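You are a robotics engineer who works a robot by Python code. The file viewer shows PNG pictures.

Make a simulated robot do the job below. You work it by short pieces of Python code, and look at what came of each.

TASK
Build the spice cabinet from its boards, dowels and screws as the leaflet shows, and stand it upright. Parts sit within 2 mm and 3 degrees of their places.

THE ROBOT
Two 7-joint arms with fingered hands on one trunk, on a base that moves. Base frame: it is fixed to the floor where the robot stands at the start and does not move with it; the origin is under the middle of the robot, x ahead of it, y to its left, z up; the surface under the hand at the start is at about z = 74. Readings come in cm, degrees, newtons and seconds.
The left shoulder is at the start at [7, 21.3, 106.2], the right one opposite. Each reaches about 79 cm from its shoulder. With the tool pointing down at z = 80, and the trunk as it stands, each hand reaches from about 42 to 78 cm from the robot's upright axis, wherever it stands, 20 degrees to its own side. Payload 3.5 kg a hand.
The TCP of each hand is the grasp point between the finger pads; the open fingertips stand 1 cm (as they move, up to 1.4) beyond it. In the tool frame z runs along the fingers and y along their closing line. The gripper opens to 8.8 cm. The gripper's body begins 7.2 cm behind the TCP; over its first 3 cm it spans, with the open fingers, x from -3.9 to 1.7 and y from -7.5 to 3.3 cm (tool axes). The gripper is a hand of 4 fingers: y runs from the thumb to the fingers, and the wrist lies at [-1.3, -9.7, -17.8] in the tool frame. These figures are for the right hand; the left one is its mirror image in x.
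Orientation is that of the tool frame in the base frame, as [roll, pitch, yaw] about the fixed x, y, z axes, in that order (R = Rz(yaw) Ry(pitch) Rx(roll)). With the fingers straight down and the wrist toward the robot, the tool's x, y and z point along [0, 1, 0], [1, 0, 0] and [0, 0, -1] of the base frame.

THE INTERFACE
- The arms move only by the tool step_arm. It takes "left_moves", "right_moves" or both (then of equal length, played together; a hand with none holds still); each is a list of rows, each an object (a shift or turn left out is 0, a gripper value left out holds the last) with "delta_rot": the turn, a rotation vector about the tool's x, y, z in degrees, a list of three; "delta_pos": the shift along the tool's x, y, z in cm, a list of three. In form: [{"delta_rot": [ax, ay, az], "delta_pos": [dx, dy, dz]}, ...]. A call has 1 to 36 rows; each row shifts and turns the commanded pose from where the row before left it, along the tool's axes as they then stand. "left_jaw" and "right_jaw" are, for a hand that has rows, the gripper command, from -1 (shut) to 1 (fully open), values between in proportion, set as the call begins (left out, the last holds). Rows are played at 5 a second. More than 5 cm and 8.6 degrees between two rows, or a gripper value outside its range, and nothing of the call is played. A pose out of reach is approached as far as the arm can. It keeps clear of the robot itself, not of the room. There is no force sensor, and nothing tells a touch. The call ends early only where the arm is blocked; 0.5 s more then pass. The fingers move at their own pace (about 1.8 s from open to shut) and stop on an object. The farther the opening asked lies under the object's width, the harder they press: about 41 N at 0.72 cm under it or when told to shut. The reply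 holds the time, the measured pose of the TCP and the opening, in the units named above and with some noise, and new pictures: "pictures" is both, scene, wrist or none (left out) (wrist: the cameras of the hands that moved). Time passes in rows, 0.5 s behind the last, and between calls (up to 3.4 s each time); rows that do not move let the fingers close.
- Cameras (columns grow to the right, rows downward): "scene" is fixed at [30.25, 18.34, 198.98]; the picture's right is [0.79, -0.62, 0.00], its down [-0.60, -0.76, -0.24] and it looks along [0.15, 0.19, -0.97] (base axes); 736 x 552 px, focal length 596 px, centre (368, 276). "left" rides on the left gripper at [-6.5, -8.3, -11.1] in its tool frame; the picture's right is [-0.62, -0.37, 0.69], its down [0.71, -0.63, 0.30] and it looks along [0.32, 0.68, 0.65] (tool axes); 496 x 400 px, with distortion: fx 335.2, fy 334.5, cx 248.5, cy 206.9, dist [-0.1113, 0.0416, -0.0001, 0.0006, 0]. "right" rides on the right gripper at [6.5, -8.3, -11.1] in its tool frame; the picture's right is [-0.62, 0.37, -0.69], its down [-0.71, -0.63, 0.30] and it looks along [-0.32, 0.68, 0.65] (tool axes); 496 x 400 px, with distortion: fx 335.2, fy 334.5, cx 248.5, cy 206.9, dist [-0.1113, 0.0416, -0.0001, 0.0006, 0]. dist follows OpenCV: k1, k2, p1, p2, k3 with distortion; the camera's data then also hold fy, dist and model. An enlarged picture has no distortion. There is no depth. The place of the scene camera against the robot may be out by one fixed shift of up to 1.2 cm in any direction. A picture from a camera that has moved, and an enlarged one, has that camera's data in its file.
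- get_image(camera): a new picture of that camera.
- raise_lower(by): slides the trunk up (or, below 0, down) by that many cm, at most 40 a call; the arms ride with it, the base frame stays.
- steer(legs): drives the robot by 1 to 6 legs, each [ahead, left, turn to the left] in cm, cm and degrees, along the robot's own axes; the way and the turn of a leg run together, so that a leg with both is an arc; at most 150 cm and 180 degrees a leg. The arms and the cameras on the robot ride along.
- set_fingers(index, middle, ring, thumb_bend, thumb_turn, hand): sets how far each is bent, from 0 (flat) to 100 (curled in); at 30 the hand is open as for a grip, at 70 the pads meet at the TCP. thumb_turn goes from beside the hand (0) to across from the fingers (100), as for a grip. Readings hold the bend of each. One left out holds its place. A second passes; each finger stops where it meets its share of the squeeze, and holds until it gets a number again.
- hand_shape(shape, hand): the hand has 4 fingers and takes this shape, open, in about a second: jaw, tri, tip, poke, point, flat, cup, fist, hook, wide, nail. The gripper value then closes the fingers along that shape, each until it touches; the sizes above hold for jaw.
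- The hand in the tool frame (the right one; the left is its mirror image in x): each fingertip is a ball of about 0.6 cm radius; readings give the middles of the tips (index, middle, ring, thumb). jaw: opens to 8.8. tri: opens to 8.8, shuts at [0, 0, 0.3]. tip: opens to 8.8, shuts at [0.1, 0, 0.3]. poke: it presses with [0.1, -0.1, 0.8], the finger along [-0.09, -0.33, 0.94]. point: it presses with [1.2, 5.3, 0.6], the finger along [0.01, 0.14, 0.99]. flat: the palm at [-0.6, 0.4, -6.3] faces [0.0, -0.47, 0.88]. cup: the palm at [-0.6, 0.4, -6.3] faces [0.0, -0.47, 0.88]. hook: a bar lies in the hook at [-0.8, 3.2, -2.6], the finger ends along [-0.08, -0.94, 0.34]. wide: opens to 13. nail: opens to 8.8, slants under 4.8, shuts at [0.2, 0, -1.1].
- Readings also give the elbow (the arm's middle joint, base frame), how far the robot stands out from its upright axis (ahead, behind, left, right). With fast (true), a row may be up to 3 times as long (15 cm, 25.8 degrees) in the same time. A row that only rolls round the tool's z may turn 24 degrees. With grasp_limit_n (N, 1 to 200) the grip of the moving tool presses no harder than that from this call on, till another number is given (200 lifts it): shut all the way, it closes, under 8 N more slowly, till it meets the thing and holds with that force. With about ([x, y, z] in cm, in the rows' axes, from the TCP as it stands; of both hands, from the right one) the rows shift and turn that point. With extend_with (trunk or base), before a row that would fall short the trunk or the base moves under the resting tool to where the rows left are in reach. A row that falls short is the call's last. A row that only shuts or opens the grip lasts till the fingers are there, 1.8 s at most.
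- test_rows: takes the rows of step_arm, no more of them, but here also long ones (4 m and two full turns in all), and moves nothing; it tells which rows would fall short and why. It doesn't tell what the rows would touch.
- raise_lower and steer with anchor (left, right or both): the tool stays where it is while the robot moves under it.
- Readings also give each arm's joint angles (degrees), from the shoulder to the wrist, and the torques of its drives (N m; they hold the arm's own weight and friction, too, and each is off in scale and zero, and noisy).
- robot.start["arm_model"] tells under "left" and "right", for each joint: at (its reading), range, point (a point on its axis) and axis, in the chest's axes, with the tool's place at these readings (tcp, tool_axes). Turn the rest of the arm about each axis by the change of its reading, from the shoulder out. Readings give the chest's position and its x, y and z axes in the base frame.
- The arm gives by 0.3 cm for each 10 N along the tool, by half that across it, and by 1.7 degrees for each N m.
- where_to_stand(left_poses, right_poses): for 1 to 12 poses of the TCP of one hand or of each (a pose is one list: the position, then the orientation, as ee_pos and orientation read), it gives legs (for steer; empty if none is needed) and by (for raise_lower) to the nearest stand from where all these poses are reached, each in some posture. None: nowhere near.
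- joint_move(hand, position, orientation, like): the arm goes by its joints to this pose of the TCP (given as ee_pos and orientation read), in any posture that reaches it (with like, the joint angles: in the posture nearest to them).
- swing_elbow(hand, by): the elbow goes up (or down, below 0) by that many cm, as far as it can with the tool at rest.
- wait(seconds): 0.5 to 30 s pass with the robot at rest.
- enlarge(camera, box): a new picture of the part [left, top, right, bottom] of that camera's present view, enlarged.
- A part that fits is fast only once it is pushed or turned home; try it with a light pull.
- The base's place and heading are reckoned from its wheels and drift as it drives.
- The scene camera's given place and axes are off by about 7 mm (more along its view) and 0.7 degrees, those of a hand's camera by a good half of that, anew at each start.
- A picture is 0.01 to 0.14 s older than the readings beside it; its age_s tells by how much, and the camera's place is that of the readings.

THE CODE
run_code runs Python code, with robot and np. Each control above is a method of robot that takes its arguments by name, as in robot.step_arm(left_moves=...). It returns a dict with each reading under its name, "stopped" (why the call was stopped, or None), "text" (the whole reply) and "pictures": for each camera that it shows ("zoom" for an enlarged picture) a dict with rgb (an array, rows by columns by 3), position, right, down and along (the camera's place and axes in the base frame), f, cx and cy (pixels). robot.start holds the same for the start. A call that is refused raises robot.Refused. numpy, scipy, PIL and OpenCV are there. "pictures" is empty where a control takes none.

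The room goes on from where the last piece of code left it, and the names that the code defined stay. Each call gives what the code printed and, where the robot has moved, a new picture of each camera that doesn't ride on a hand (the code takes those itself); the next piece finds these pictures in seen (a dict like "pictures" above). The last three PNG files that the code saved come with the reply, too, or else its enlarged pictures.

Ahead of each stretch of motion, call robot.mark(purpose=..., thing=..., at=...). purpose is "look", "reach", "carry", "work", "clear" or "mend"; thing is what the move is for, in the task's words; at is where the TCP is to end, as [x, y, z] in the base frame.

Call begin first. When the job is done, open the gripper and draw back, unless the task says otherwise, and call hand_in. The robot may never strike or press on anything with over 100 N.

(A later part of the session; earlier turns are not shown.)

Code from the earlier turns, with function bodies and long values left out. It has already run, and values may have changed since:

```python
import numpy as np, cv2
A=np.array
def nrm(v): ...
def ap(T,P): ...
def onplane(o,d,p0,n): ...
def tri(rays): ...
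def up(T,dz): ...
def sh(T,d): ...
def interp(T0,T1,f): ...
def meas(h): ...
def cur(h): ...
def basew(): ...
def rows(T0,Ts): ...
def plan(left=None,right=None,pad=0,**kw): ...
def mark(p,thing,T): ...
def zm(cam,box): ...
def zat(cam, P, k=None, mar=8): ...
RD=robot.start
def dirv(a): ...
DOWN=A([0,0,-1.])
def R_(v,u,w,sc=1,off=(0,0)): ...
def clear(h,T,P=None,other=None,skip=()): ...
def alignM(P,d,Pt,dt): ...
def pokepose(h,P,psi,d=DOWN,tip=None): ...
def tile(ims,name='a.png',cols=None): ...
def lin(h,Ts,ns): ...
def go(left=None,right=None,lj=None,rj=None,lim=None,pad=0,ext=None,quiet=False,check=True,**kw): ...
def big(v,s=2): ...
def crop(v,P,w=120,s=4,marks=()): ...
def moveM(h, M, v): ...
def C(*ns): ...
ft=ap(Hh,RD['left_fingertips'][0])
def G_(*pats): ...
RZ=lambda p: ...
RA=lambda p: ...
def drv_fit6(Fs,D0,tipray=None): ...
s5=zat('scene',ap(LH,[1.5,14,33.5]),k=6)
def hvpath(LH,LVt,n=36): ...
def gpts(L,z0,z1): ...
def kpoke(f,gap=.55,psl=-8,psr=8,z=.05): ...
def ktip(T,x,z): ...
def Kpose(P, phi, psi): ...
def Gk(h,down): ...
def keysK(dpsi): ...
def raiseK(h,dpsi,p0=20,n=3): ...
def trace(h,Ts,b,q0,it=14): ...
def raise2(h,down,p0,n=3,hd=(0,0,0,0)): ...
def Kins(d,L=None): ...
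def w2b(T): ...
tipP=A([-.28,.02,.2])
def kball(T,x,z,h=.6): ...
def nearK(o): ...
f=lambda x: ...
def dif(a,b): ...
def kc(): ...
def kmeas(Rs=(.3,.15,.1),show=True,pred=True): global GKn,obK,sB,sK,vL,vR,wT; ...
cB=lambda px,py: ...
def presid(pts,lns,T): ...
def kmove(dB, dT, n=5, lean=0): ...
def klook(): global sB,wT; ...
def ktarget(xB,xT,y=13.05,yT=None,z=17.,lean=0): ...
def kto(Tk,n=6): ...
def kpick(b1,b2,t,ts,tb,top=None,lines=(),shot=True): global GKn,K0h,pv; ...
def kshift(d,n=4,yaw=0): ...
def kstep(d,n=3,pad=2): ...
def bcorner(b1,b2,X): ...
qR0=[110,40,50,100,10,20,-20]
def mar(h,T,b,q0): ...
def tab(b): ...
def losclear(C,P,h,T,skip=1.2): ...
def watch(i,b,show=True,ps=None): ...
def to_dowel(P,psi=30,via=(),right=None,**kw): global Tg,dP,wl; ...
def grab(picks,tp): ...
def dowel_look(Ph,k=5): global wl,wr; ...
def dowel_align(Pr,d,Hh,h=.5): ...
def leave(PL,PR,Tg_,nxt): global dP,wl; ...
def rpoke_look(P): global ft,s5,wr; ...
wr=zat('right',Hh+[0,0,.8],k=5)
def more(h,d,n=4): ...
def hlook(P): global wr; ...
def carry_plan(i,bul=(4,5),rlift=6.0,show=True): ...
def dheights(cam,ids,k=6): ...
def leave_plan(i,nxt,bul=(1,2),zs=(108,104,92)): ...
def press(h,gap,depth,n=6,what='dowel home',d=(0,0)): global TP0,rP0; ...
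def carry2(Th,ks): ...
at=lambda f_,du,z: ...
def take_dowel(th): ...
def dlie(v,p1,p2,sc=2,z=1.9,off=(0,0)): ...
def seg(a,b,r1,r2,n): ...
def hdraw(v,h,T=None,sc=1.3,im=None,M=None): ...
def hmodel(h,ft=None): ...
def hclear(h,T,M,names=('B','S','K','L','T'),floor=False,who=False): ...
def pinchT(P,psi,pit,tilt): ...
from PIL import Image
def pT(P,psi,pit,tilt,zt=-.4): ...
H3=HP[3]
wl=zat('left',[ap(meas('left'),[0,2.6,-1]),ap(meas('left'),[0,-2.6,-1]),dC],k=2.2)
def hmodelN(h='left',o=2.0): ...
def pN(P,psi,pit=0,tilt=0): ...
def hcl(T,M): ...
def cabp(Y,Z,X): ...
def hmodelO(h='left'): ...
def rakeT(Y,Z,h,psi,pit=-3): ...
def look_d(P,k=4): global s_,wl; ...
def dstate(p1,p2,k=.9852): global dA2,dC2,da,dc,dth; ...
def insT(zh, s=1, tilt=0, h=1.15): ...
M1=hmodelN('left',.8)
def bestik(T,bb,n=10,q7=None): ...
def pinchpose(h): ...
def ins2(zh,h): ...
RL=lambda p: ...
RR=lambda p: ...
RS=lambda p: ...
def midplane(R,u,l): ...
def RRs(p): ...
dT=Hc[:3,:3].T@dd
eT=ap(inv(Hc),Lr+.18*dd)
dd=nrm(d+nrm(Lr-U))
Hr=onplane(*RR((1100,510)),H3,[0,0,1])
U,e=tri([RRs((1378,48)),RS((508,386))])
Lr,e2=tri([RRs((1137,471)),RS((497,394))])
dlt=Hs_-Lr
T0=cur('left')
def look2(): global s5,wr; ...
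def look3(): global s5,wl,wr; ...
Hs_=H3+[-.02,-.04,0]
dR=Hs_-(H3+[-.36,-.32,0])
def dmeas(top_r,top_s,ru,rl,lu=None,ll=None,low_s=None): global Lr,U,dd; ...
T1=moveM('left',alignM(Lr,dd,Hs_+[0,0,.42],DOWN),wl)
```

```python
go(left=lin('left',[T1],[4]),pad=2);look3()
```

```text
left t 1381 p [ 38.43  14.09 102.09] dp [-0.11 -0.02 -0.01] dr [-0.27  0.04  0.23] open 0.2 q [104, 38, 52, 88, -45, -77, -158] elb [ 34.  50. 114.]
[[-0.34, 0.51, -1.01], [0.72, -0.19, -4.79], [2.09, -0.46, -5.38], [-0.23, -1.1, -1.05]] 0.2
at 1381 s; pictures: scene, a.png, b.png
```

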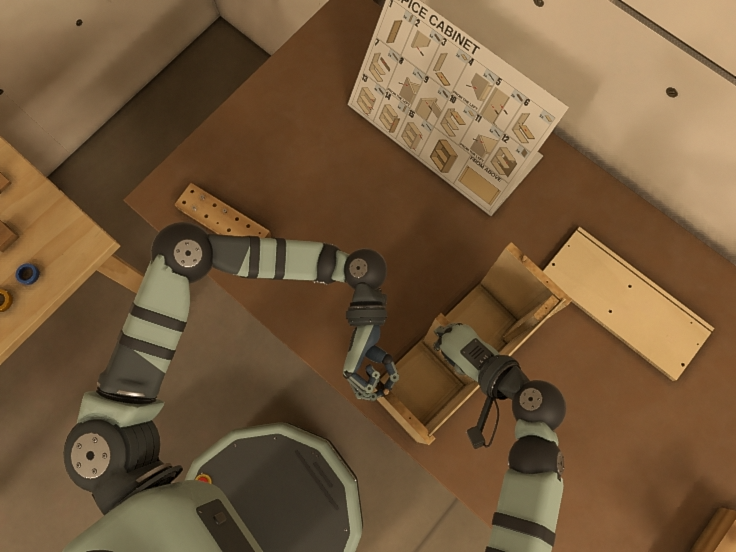

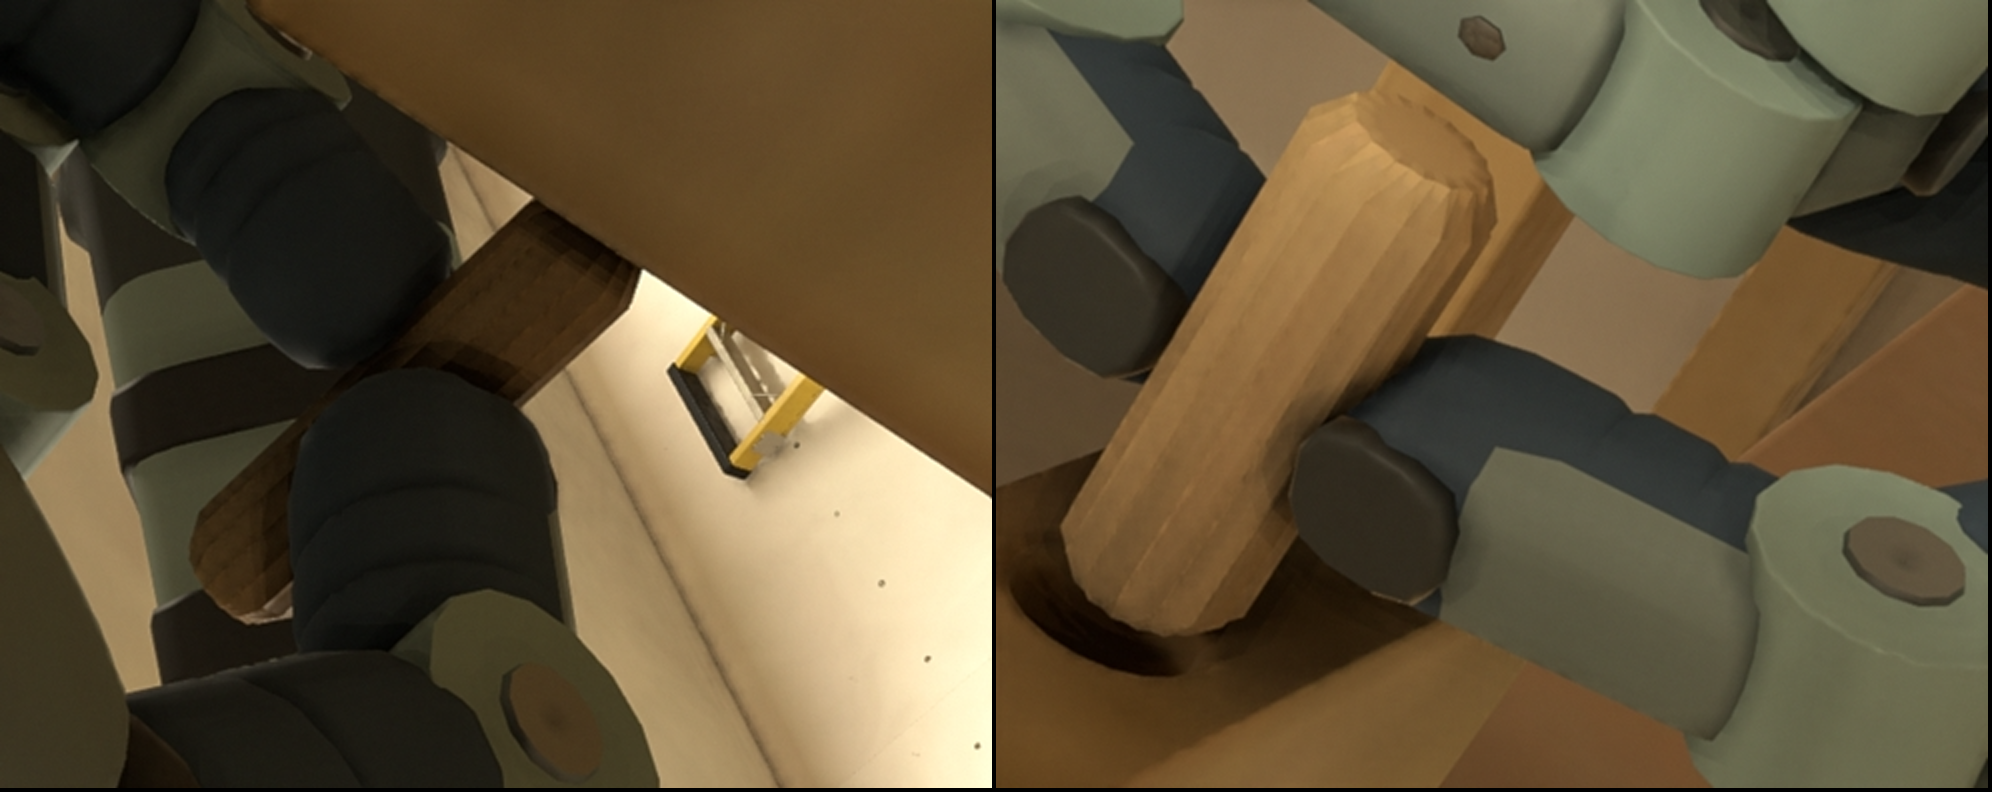

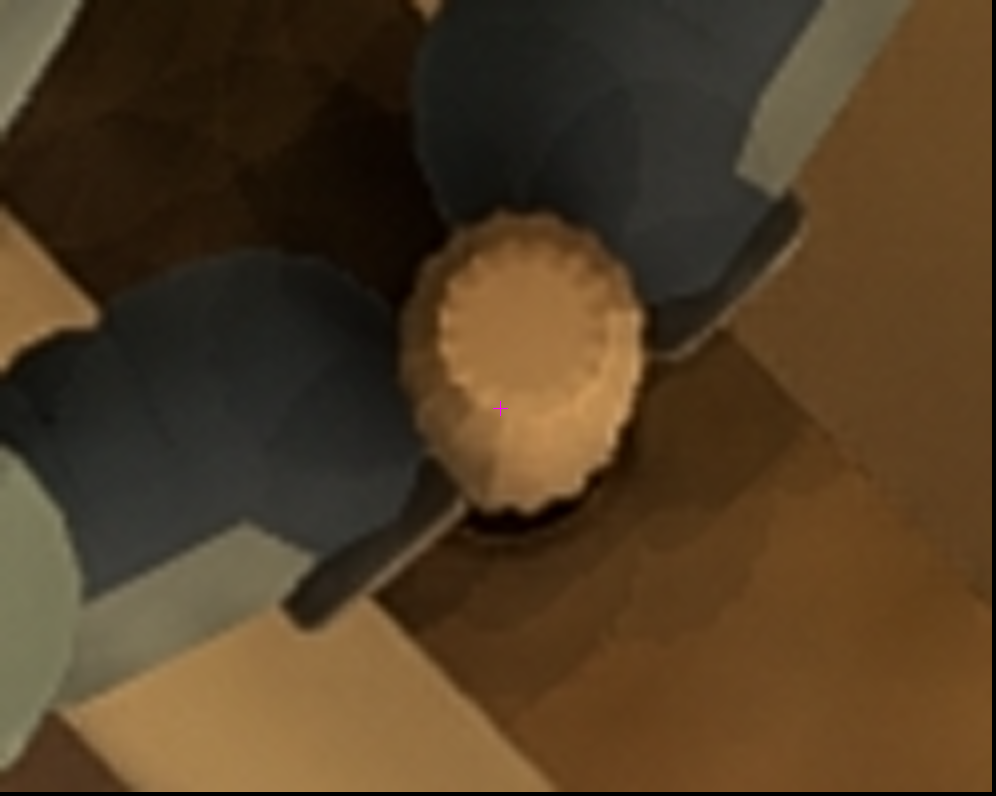

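```python
dmeas((1423,140),(525,328),[(1310,108),(1062,528)],[(1495,222),(1248,615)],[(205,508),(528,203)],[(525,405),(630,308)],(513,398))
print('right rim ray vs est',(tri([RRs((1155,571)),RS((513,398))])[0]-Hs_).round(2),'hole',(onplane(*RRs((1103,616)),H3,[0,0,1])-Hs_).round(2))
dlt=Hs_-Lr;dlt[2]=0;dlt=np.clip(dlt,-.08,.08)
T0=cur('left');T1=sh(T0,dlt+[0,0,-.1]);mark('work','dowel into its hole',up(T1,-.7))
go(left=lin('left',[T1,up(T1,-.45)],[1,4]),pad=1);look3()
```

```text
top [0.08 0.05 3.21] 0.002 dirs [[0.001, 0.002, -1.0], [-0.01, -0.013, -1.0]] off right plane [0.    0.014] lowrim [0.06 0.04 0.41]
right rim ray vs est [0.06 0.02 0.41] hole [-0.01  0.02  0.  ]
left t 1382 p [ 38.39  14.05 101.63] dp [-0.09 -0.01  0.08] dr [-0.31 -0.05  0.22] open 0.23 q [104, 38, 51, 88, -45, -76, -159] elb [ 34.  50. 114.]
[[-0.25, 0.39, -1.11], [0.72, -0.19, -4.79], [2.09, -0.46, -5.38], [-0.11, -1.09, -1.09]] 0.23
at 1382 s; pictures: scene, a.png, b.png
```

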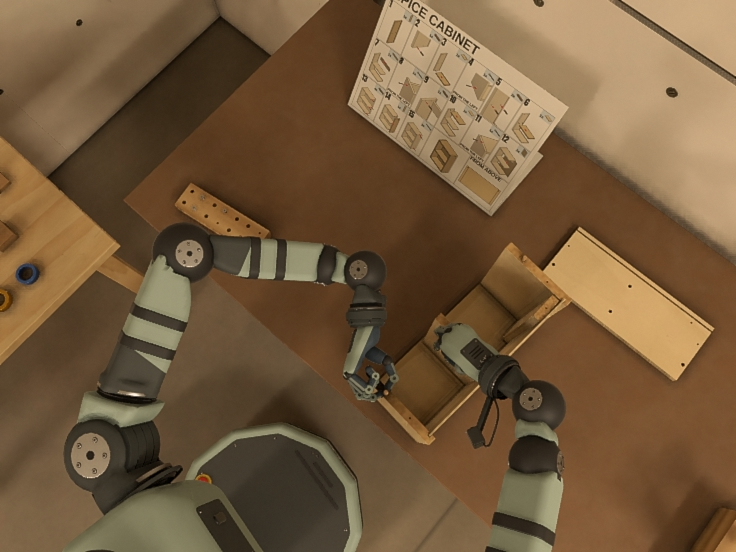

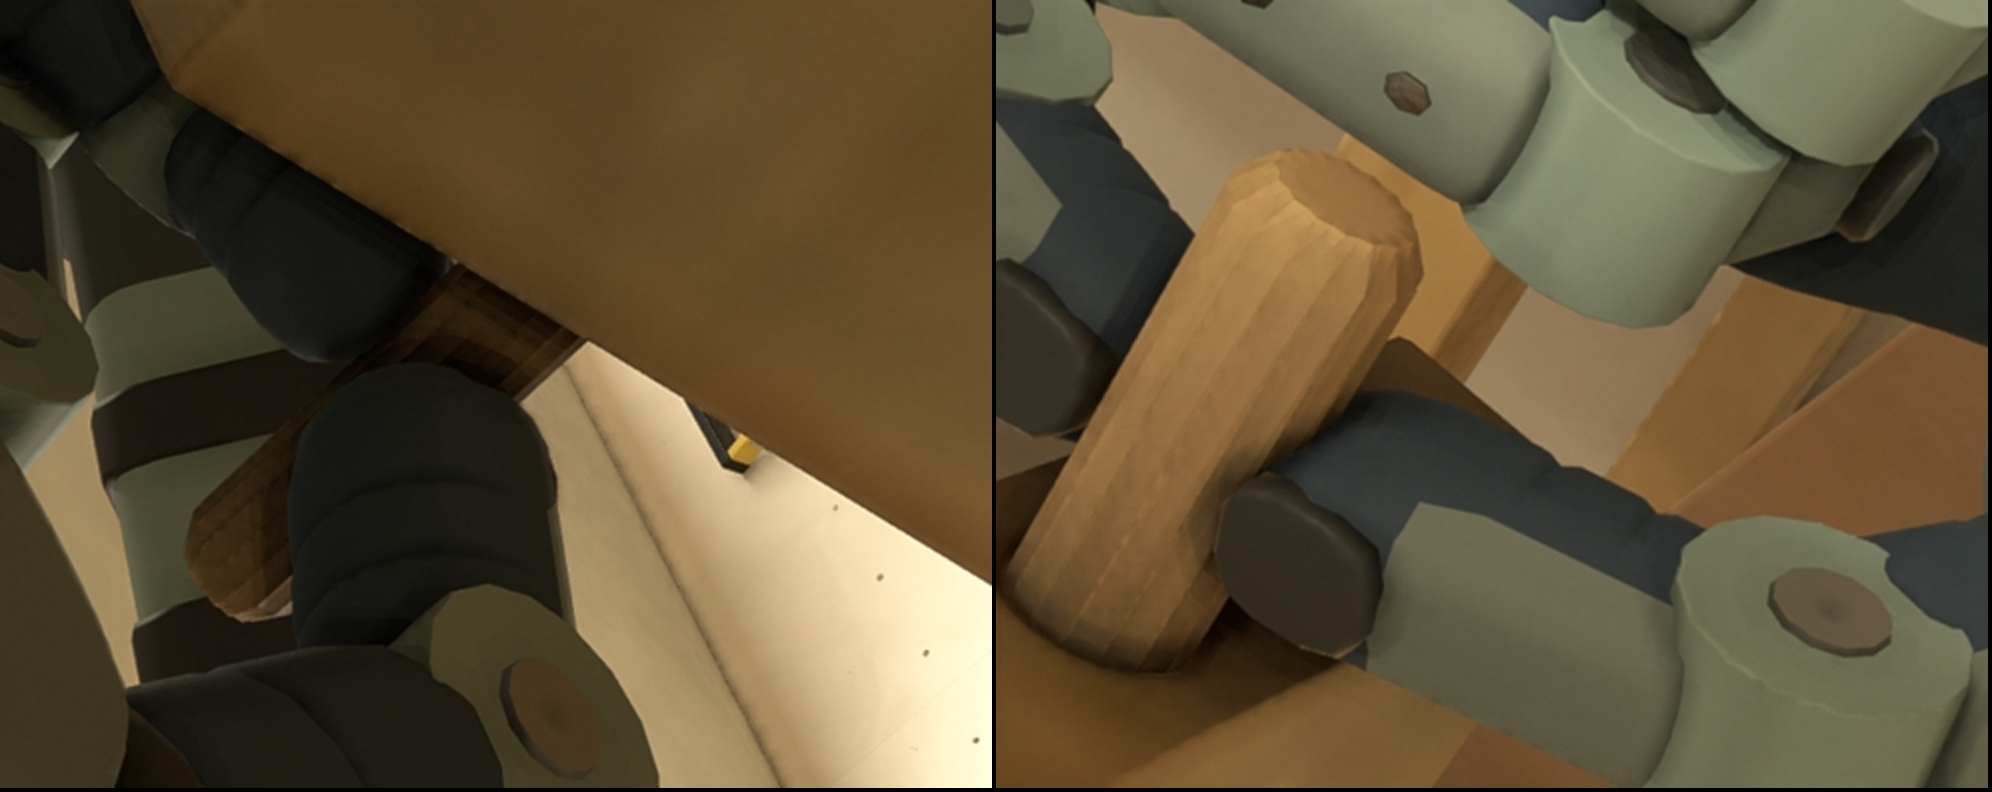

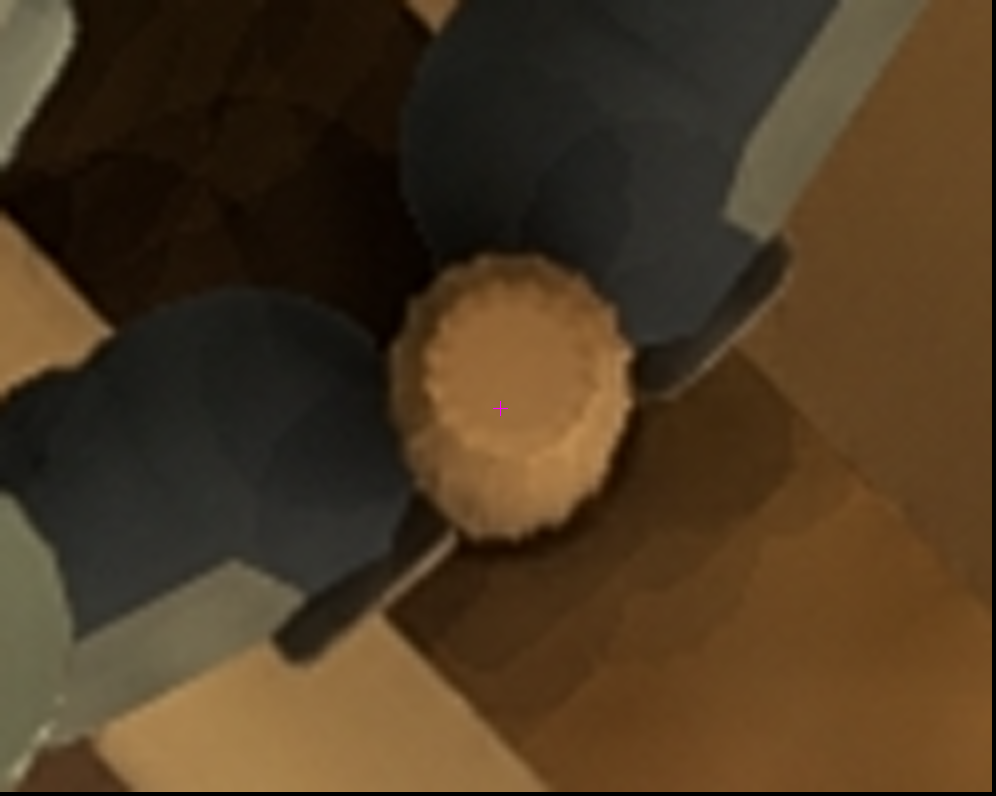

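```python
go(left=lin('left',[up(cur('left'),-.5)],[4]),pad=1);look3()
```

```text
left t 1384 p [ 38.39  14.02 101.26] dp [-0.09 -0.05  0.21] dr [-0.14 -0.16  0.12] open 0.18 q [103, 38, 51, 87, -46, -77, -159] elb [ 34.  50. 114.]
[[-0.25, 0.39, -1.11], [0.72, -0.19, -4.79], [2.09, -0.46, -5.38], [-0.18, -1.09, -1.08]] 0.18
at 1384 s; pictures: scene, a.png, b.png
```

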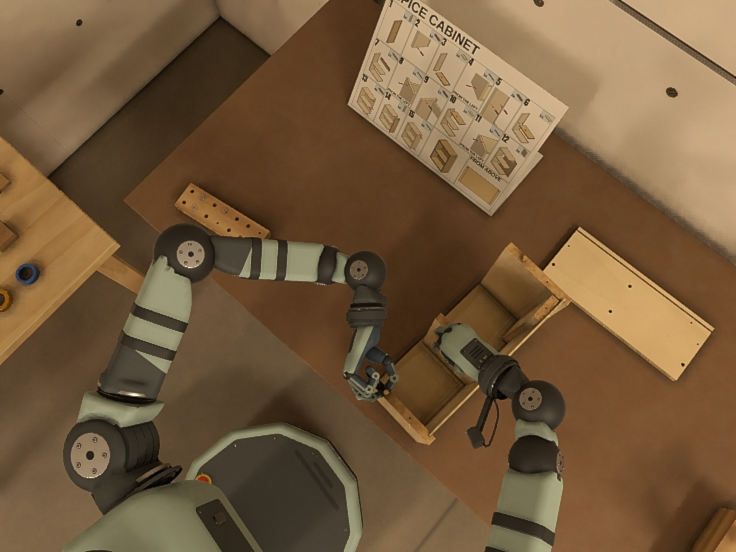

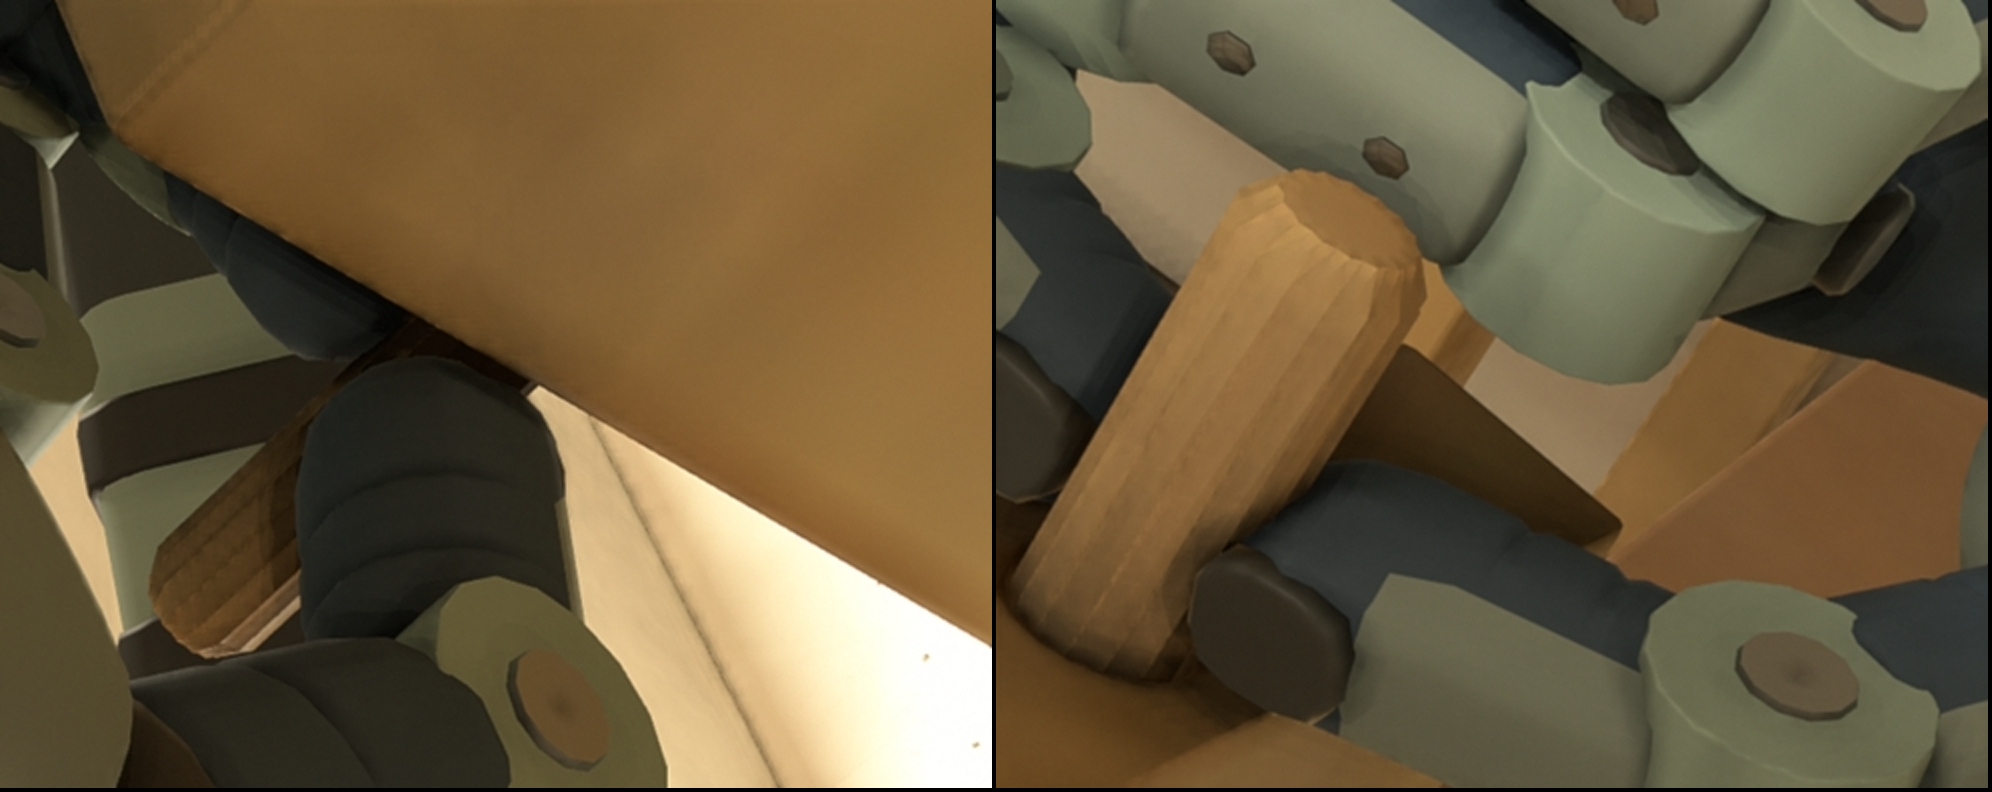

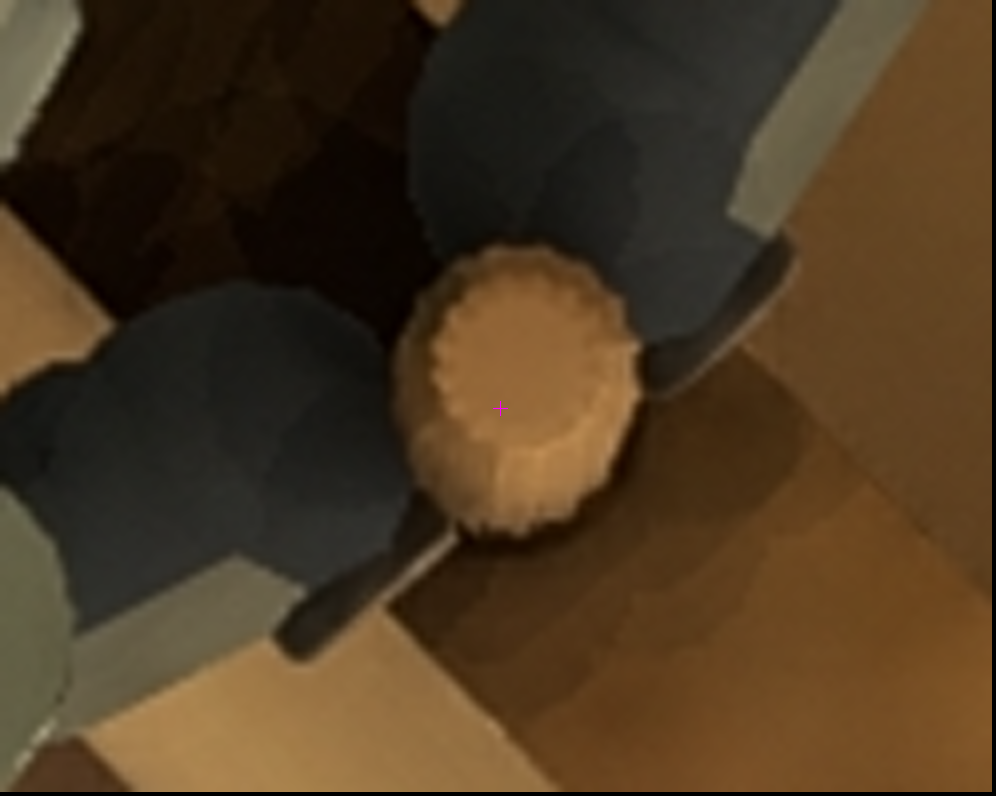

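```python
U,e=tri([RRs((1355,218)),RS((517,362))]);print('top',(U-Hs_).round(2),e)
MR=hmodel('right');print(RD['right_fingertips'])
Tl=meas('left');cL=ap(Tl,M1[:,:3]);Hh=Hs_-dR   # hole in the right hand's own frame of reference
def pairc(T):
    c=ap(T,MR[:,:3]);D=np.linalg.norm(c[:,None]-cL[None],axis=2)-MR[:,3][:,None]-M1[:,3][None];i,j=np.unravel_index(D.argmin(),D.shape);return '%.1f r%d l%d'%(D.min(),i,j)
for psi in(50,65,80,95,110):
    for lean in(0,15):
        d_=DOWN*np.cos(np.radians(lean))+dirv(psi)*np.sin(np.radians(lean))
        Ts=[pokepose('right',Hs_+[0,0,z+.6],psi,d=d_,tip=tipP) for z in(3.3,2.7,2.0)]
        print(psi,lean,[pairc(T) for T in Ts],'clear %.1f mar %.0f'%(clear('right',Ts[2],skip=('B',)),mar('right',Ts[2],basew(),qR0)))
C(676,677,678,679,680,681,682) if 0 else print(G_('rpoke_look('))
```

```text
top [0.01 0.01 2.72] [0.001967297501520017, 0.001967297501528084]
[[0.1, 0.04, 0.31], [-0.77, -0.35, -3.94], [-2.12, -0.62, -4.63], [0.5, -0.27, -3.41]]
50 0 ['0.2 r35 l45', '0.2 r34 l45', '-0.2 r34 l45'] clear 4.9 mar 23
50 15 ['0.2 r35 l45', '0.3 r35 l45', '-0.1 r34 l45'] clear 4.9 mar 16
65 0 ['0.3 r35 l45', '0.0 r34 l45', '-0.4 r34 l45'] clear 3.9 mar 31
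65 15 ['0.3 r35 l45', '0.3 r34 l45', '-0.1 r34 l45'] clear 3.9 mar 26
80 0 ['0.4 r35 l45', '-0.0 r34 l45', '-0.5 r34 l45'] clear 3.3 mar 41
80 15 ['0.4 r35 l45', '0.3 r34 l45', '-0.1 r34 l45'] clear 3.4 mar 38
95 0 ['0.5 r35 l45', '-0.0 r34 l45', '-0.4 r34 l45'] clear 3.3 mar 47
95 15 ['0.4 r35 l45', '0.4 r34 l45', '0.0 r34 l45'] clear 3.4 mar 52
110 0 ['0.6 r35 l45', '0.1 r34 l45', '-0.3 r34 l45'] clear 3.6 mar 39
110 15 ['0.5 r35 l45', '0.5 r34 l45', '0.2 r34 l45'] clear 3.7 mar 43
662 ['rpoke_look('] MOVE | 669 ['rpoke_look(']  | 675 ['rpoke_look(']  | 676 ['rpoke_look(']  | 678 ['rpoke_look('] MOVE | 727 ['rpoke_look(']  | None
at 1384 s; pictures: none, as the robot has not moved
```

```python
psi=88;d_=DOWN*np.cos(np.radians(6))+dirv(psi)*np.sin(np.radians(6))
Ptop=Hh+[0,0,2.72]
Tp=pokepose('right',Ptop+[0,0,1.1]-.08*dirv(psi),psi,d=d_,tip=tipP)
Wm=sh(interp(cur('right'),Tp,.6),[0,-1.5,2.0])
PR=A(plan(right=[Wm,(Tp,8)],v=14)['right']);print([pairc(T) for T in PR],[round(float(clear('right',T)),1) for T in PR])
mark('reach','dowel top',Tp)
go(right=[Wm,(Tp,8)],v=14,pad=1)
rpoke_look(Ptop)
wl=zat('left',[Ptop,Hh],k=3);Image.fromarray(big(wl,2)).save('a.png')
```

```text
['6.2 r32 l8', '6.1 r35 l52', '4.6 r35 l52', '3.6 r35 l52', '2.9 r35 l52', '2.3 r35 l52', '1.4 r34 l45', '0.9 r35 l45', '0.7 r35 l45'] [2.3, 2.2, 2.3, 2.6, 2.8, 2.1, 1.5, 1.3, 1.2]
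right t 1386 p [ 38.33  14.26 104.78] dp [-0.15 -0.02  0.28] dr [-0.26 -0.05 -0.12] open 0.0 q [125, 30, 55, 99, -7, -45, -74] elb [ 18. -20. 124.]
ball-hole [-0.63 -0.15  4.13]
at 1386 s; pictures: scene, b.png, a.png
```

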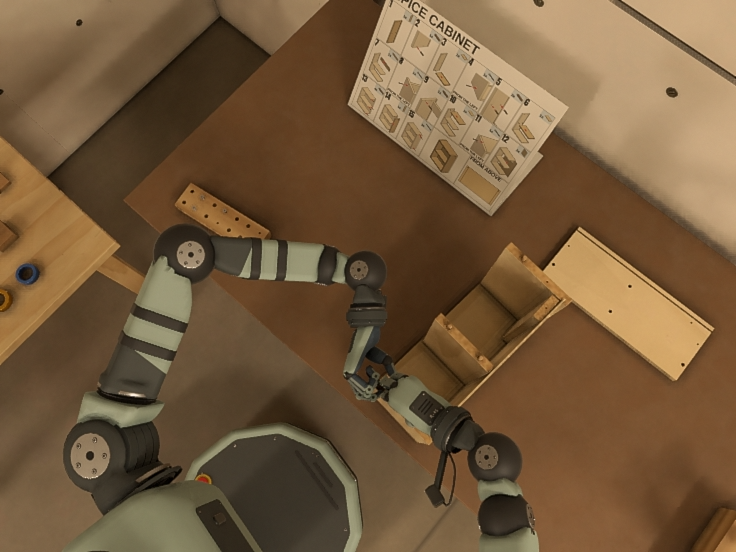

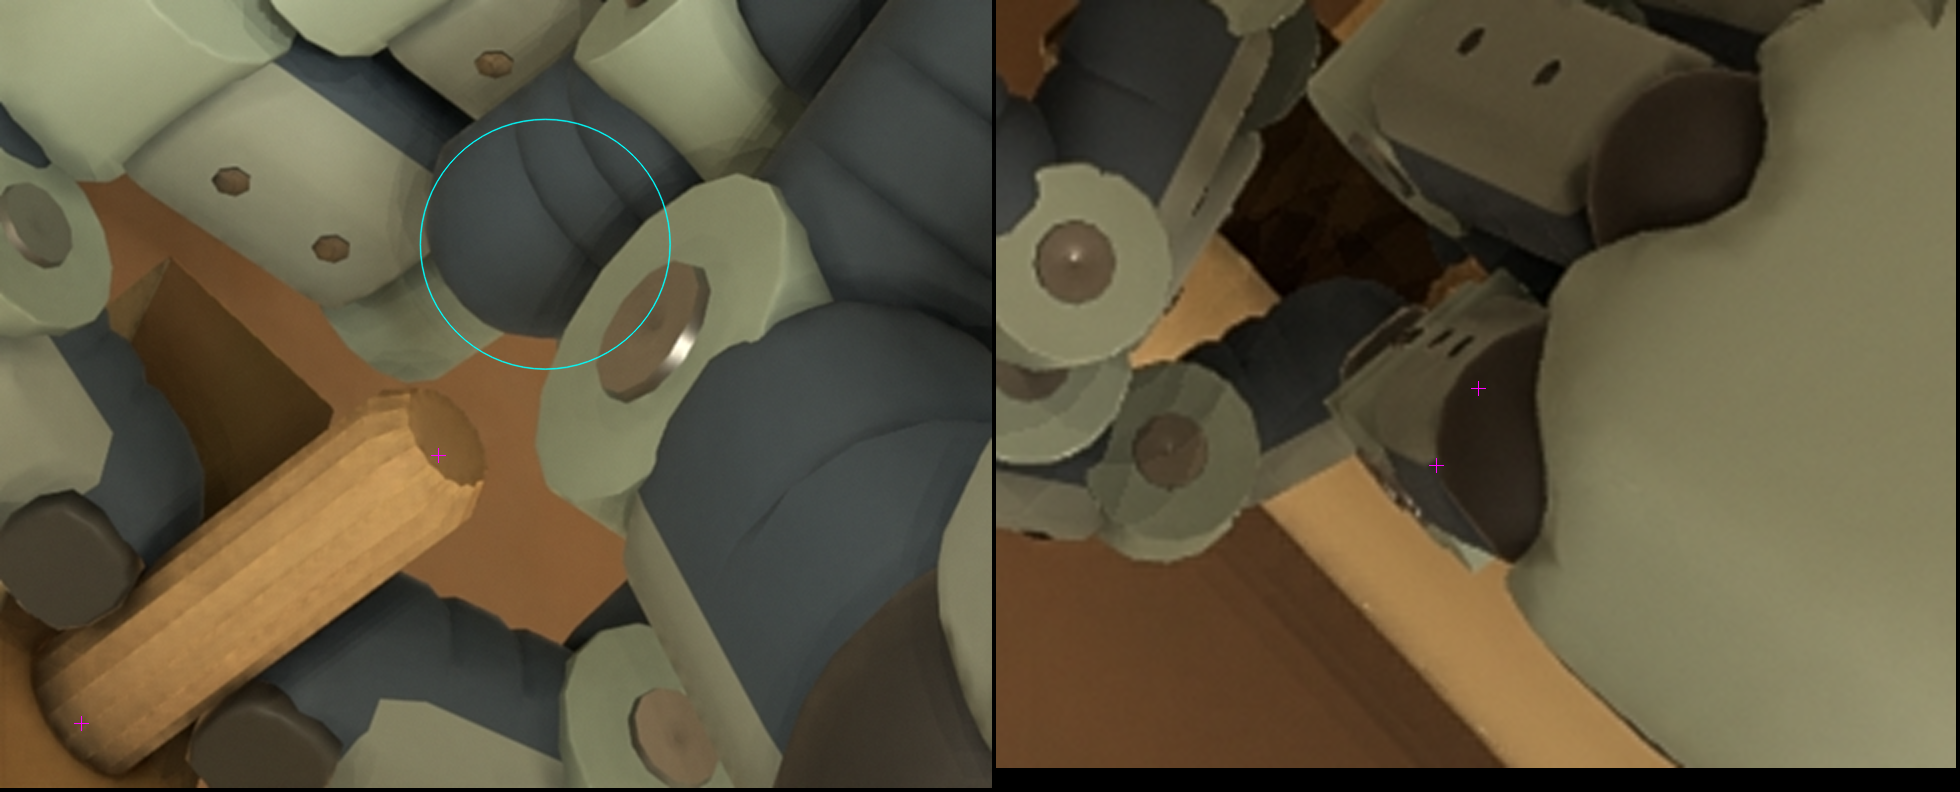

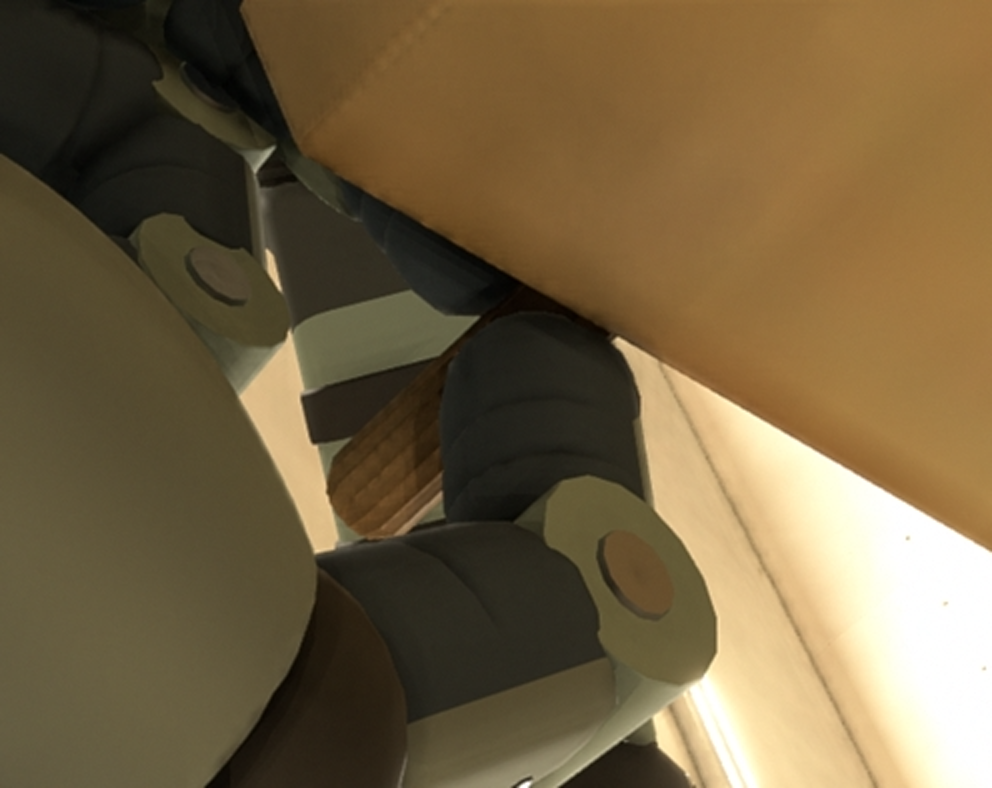

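```python
Pt=onplane(*R_(wr,447,438,2),Ptop,[0,0,1]);o,r_=R_(wr,535,230,2);Bc=o+r_*((ft-o)@r_)
print((Pt-Hh).round(2),(Bc-Hh).round(2))
d=Pt-Bc;d[2]=0;d-=.05*dirv(psi);print(d.round(2))
T1=sh(cur('right'),d+[0,0,-.3]);go(right=lin('right',[T1,up(T1,-.5)],[3,2]),pad=1)
rpoke_look(Pt)
wl=zat('left',[Ptop+[0,0,1],Hh],k=3);Image.fromarray(big(wl,2)).save('a.png')
```

```text
[0.04 0.17 2.72] [-0.71 -0.12  4.13]
[0.74 0.24 0.  ]
right t 1387 p [ 39.06  14.54 103.88] dp [-0.17  0.04  0.18] dr [-0.26 -0.05 -0.12] open 0.0 q [123, 29, 54, 97, -8, -45, -74] elb [ 19. -20. 123.]
ball-hole [0.17 0.12 3.01]
at 1387 s; pictures: scene, b.png, a.png
```

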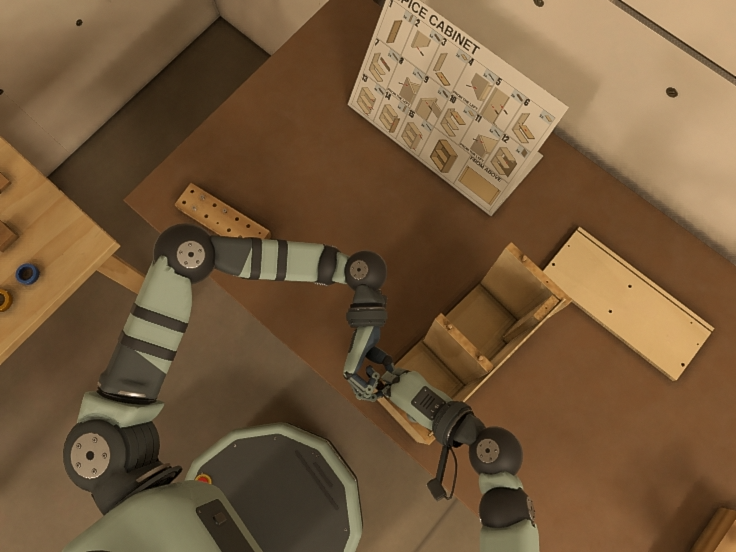

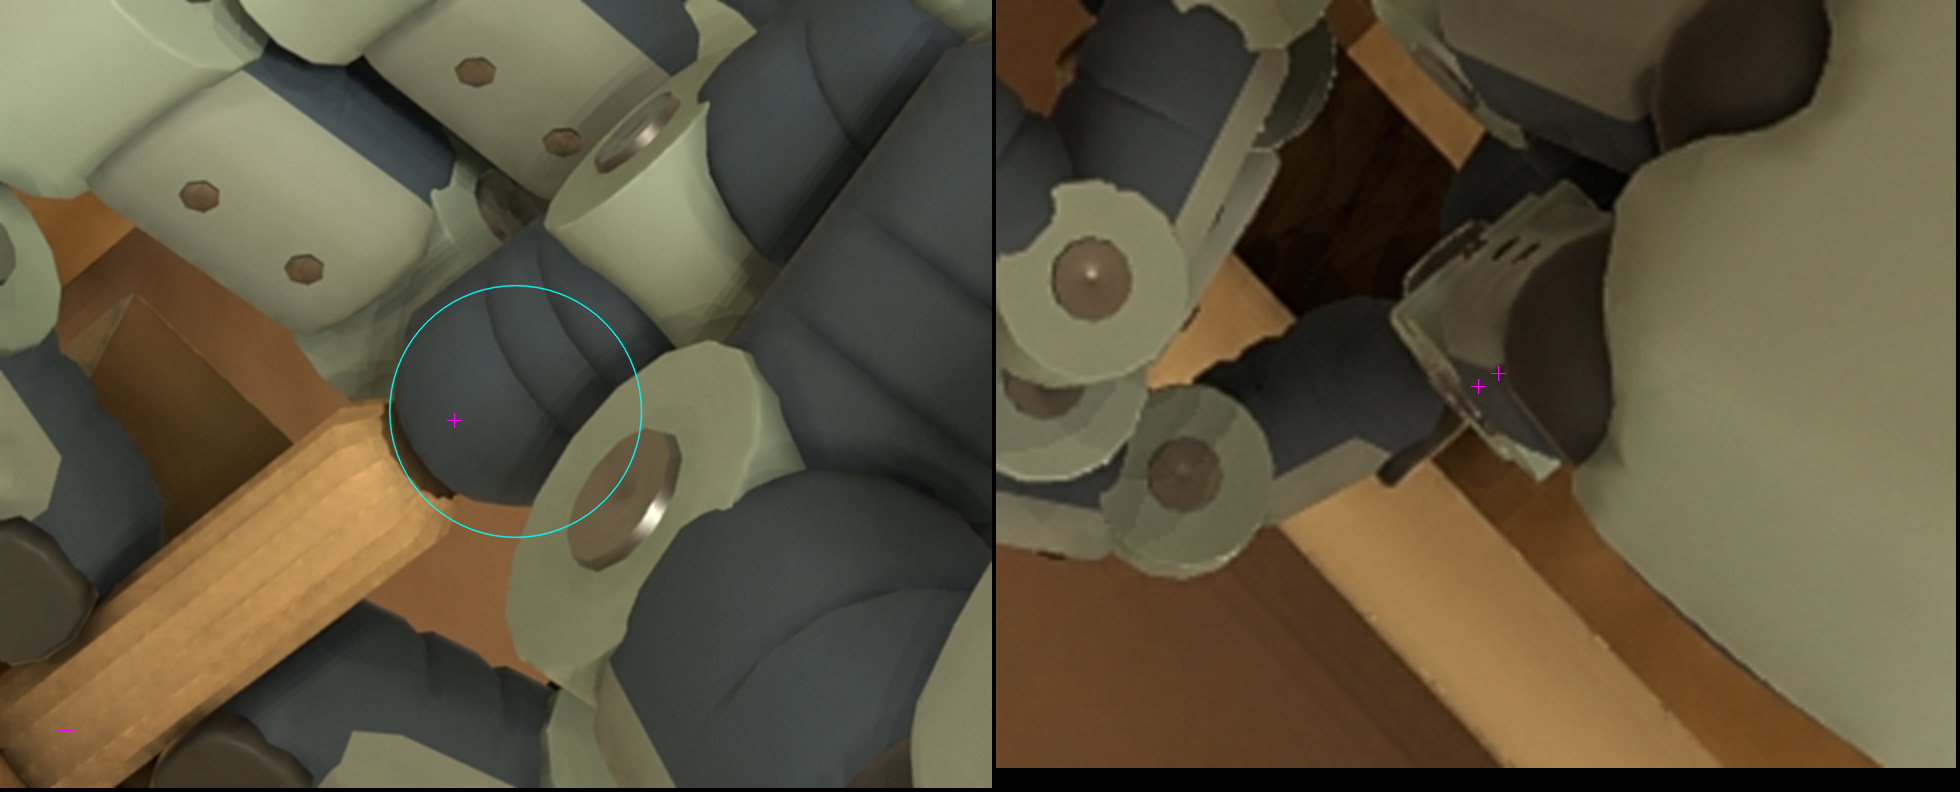

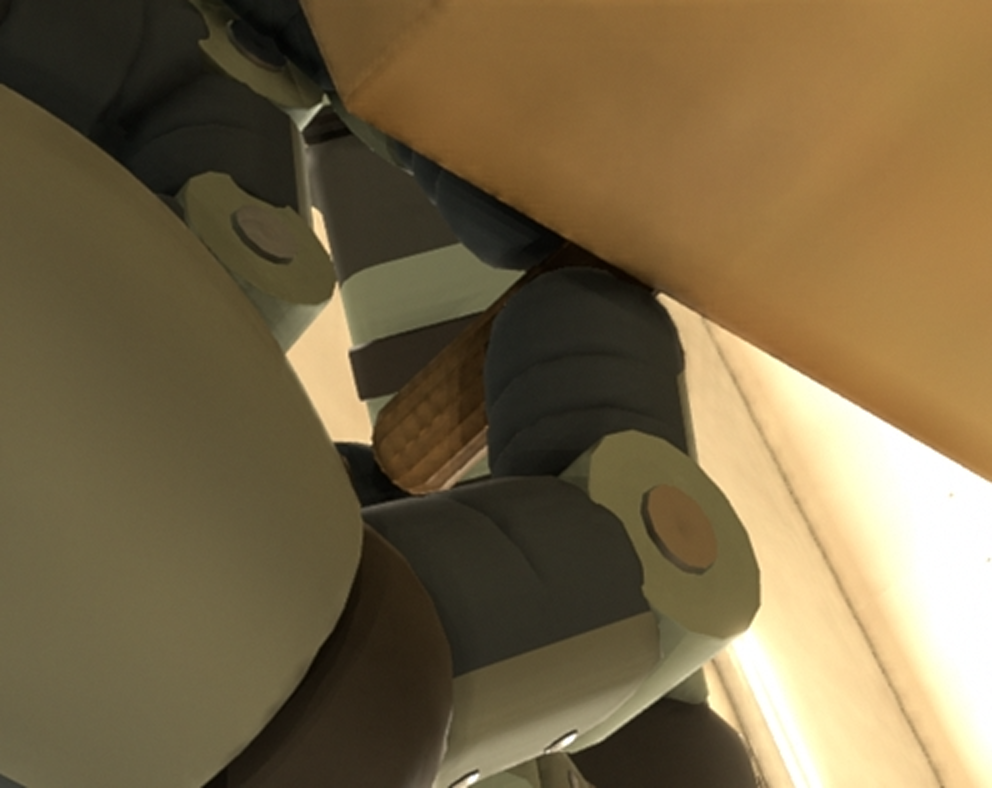

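```python
rP0=RD;mark('work','press dowel home',up(cur('right'),-1.0))
more('right',1.0,5)
rpoke_look(Pt-[0,0,.8])
wl=zat('left',[Ptop+[0,0,1],Hh],k=3);Image.fromarray(big(wl,2)).save('a.png')
```

```text
F [-0.6 -1.2 -9.3] moved [ 0.08  0.03 -0.46] lag [-0.09  0.06  0.72] [0.25, 0.07, 0.25] chest [-7.95, 18.3, 110.15] [0.0026, 0.0004, 1.0]
ball-hole [0.06 0.12 2.7 ]
at 1388 s; pictures: scene, b.png, a.png
```

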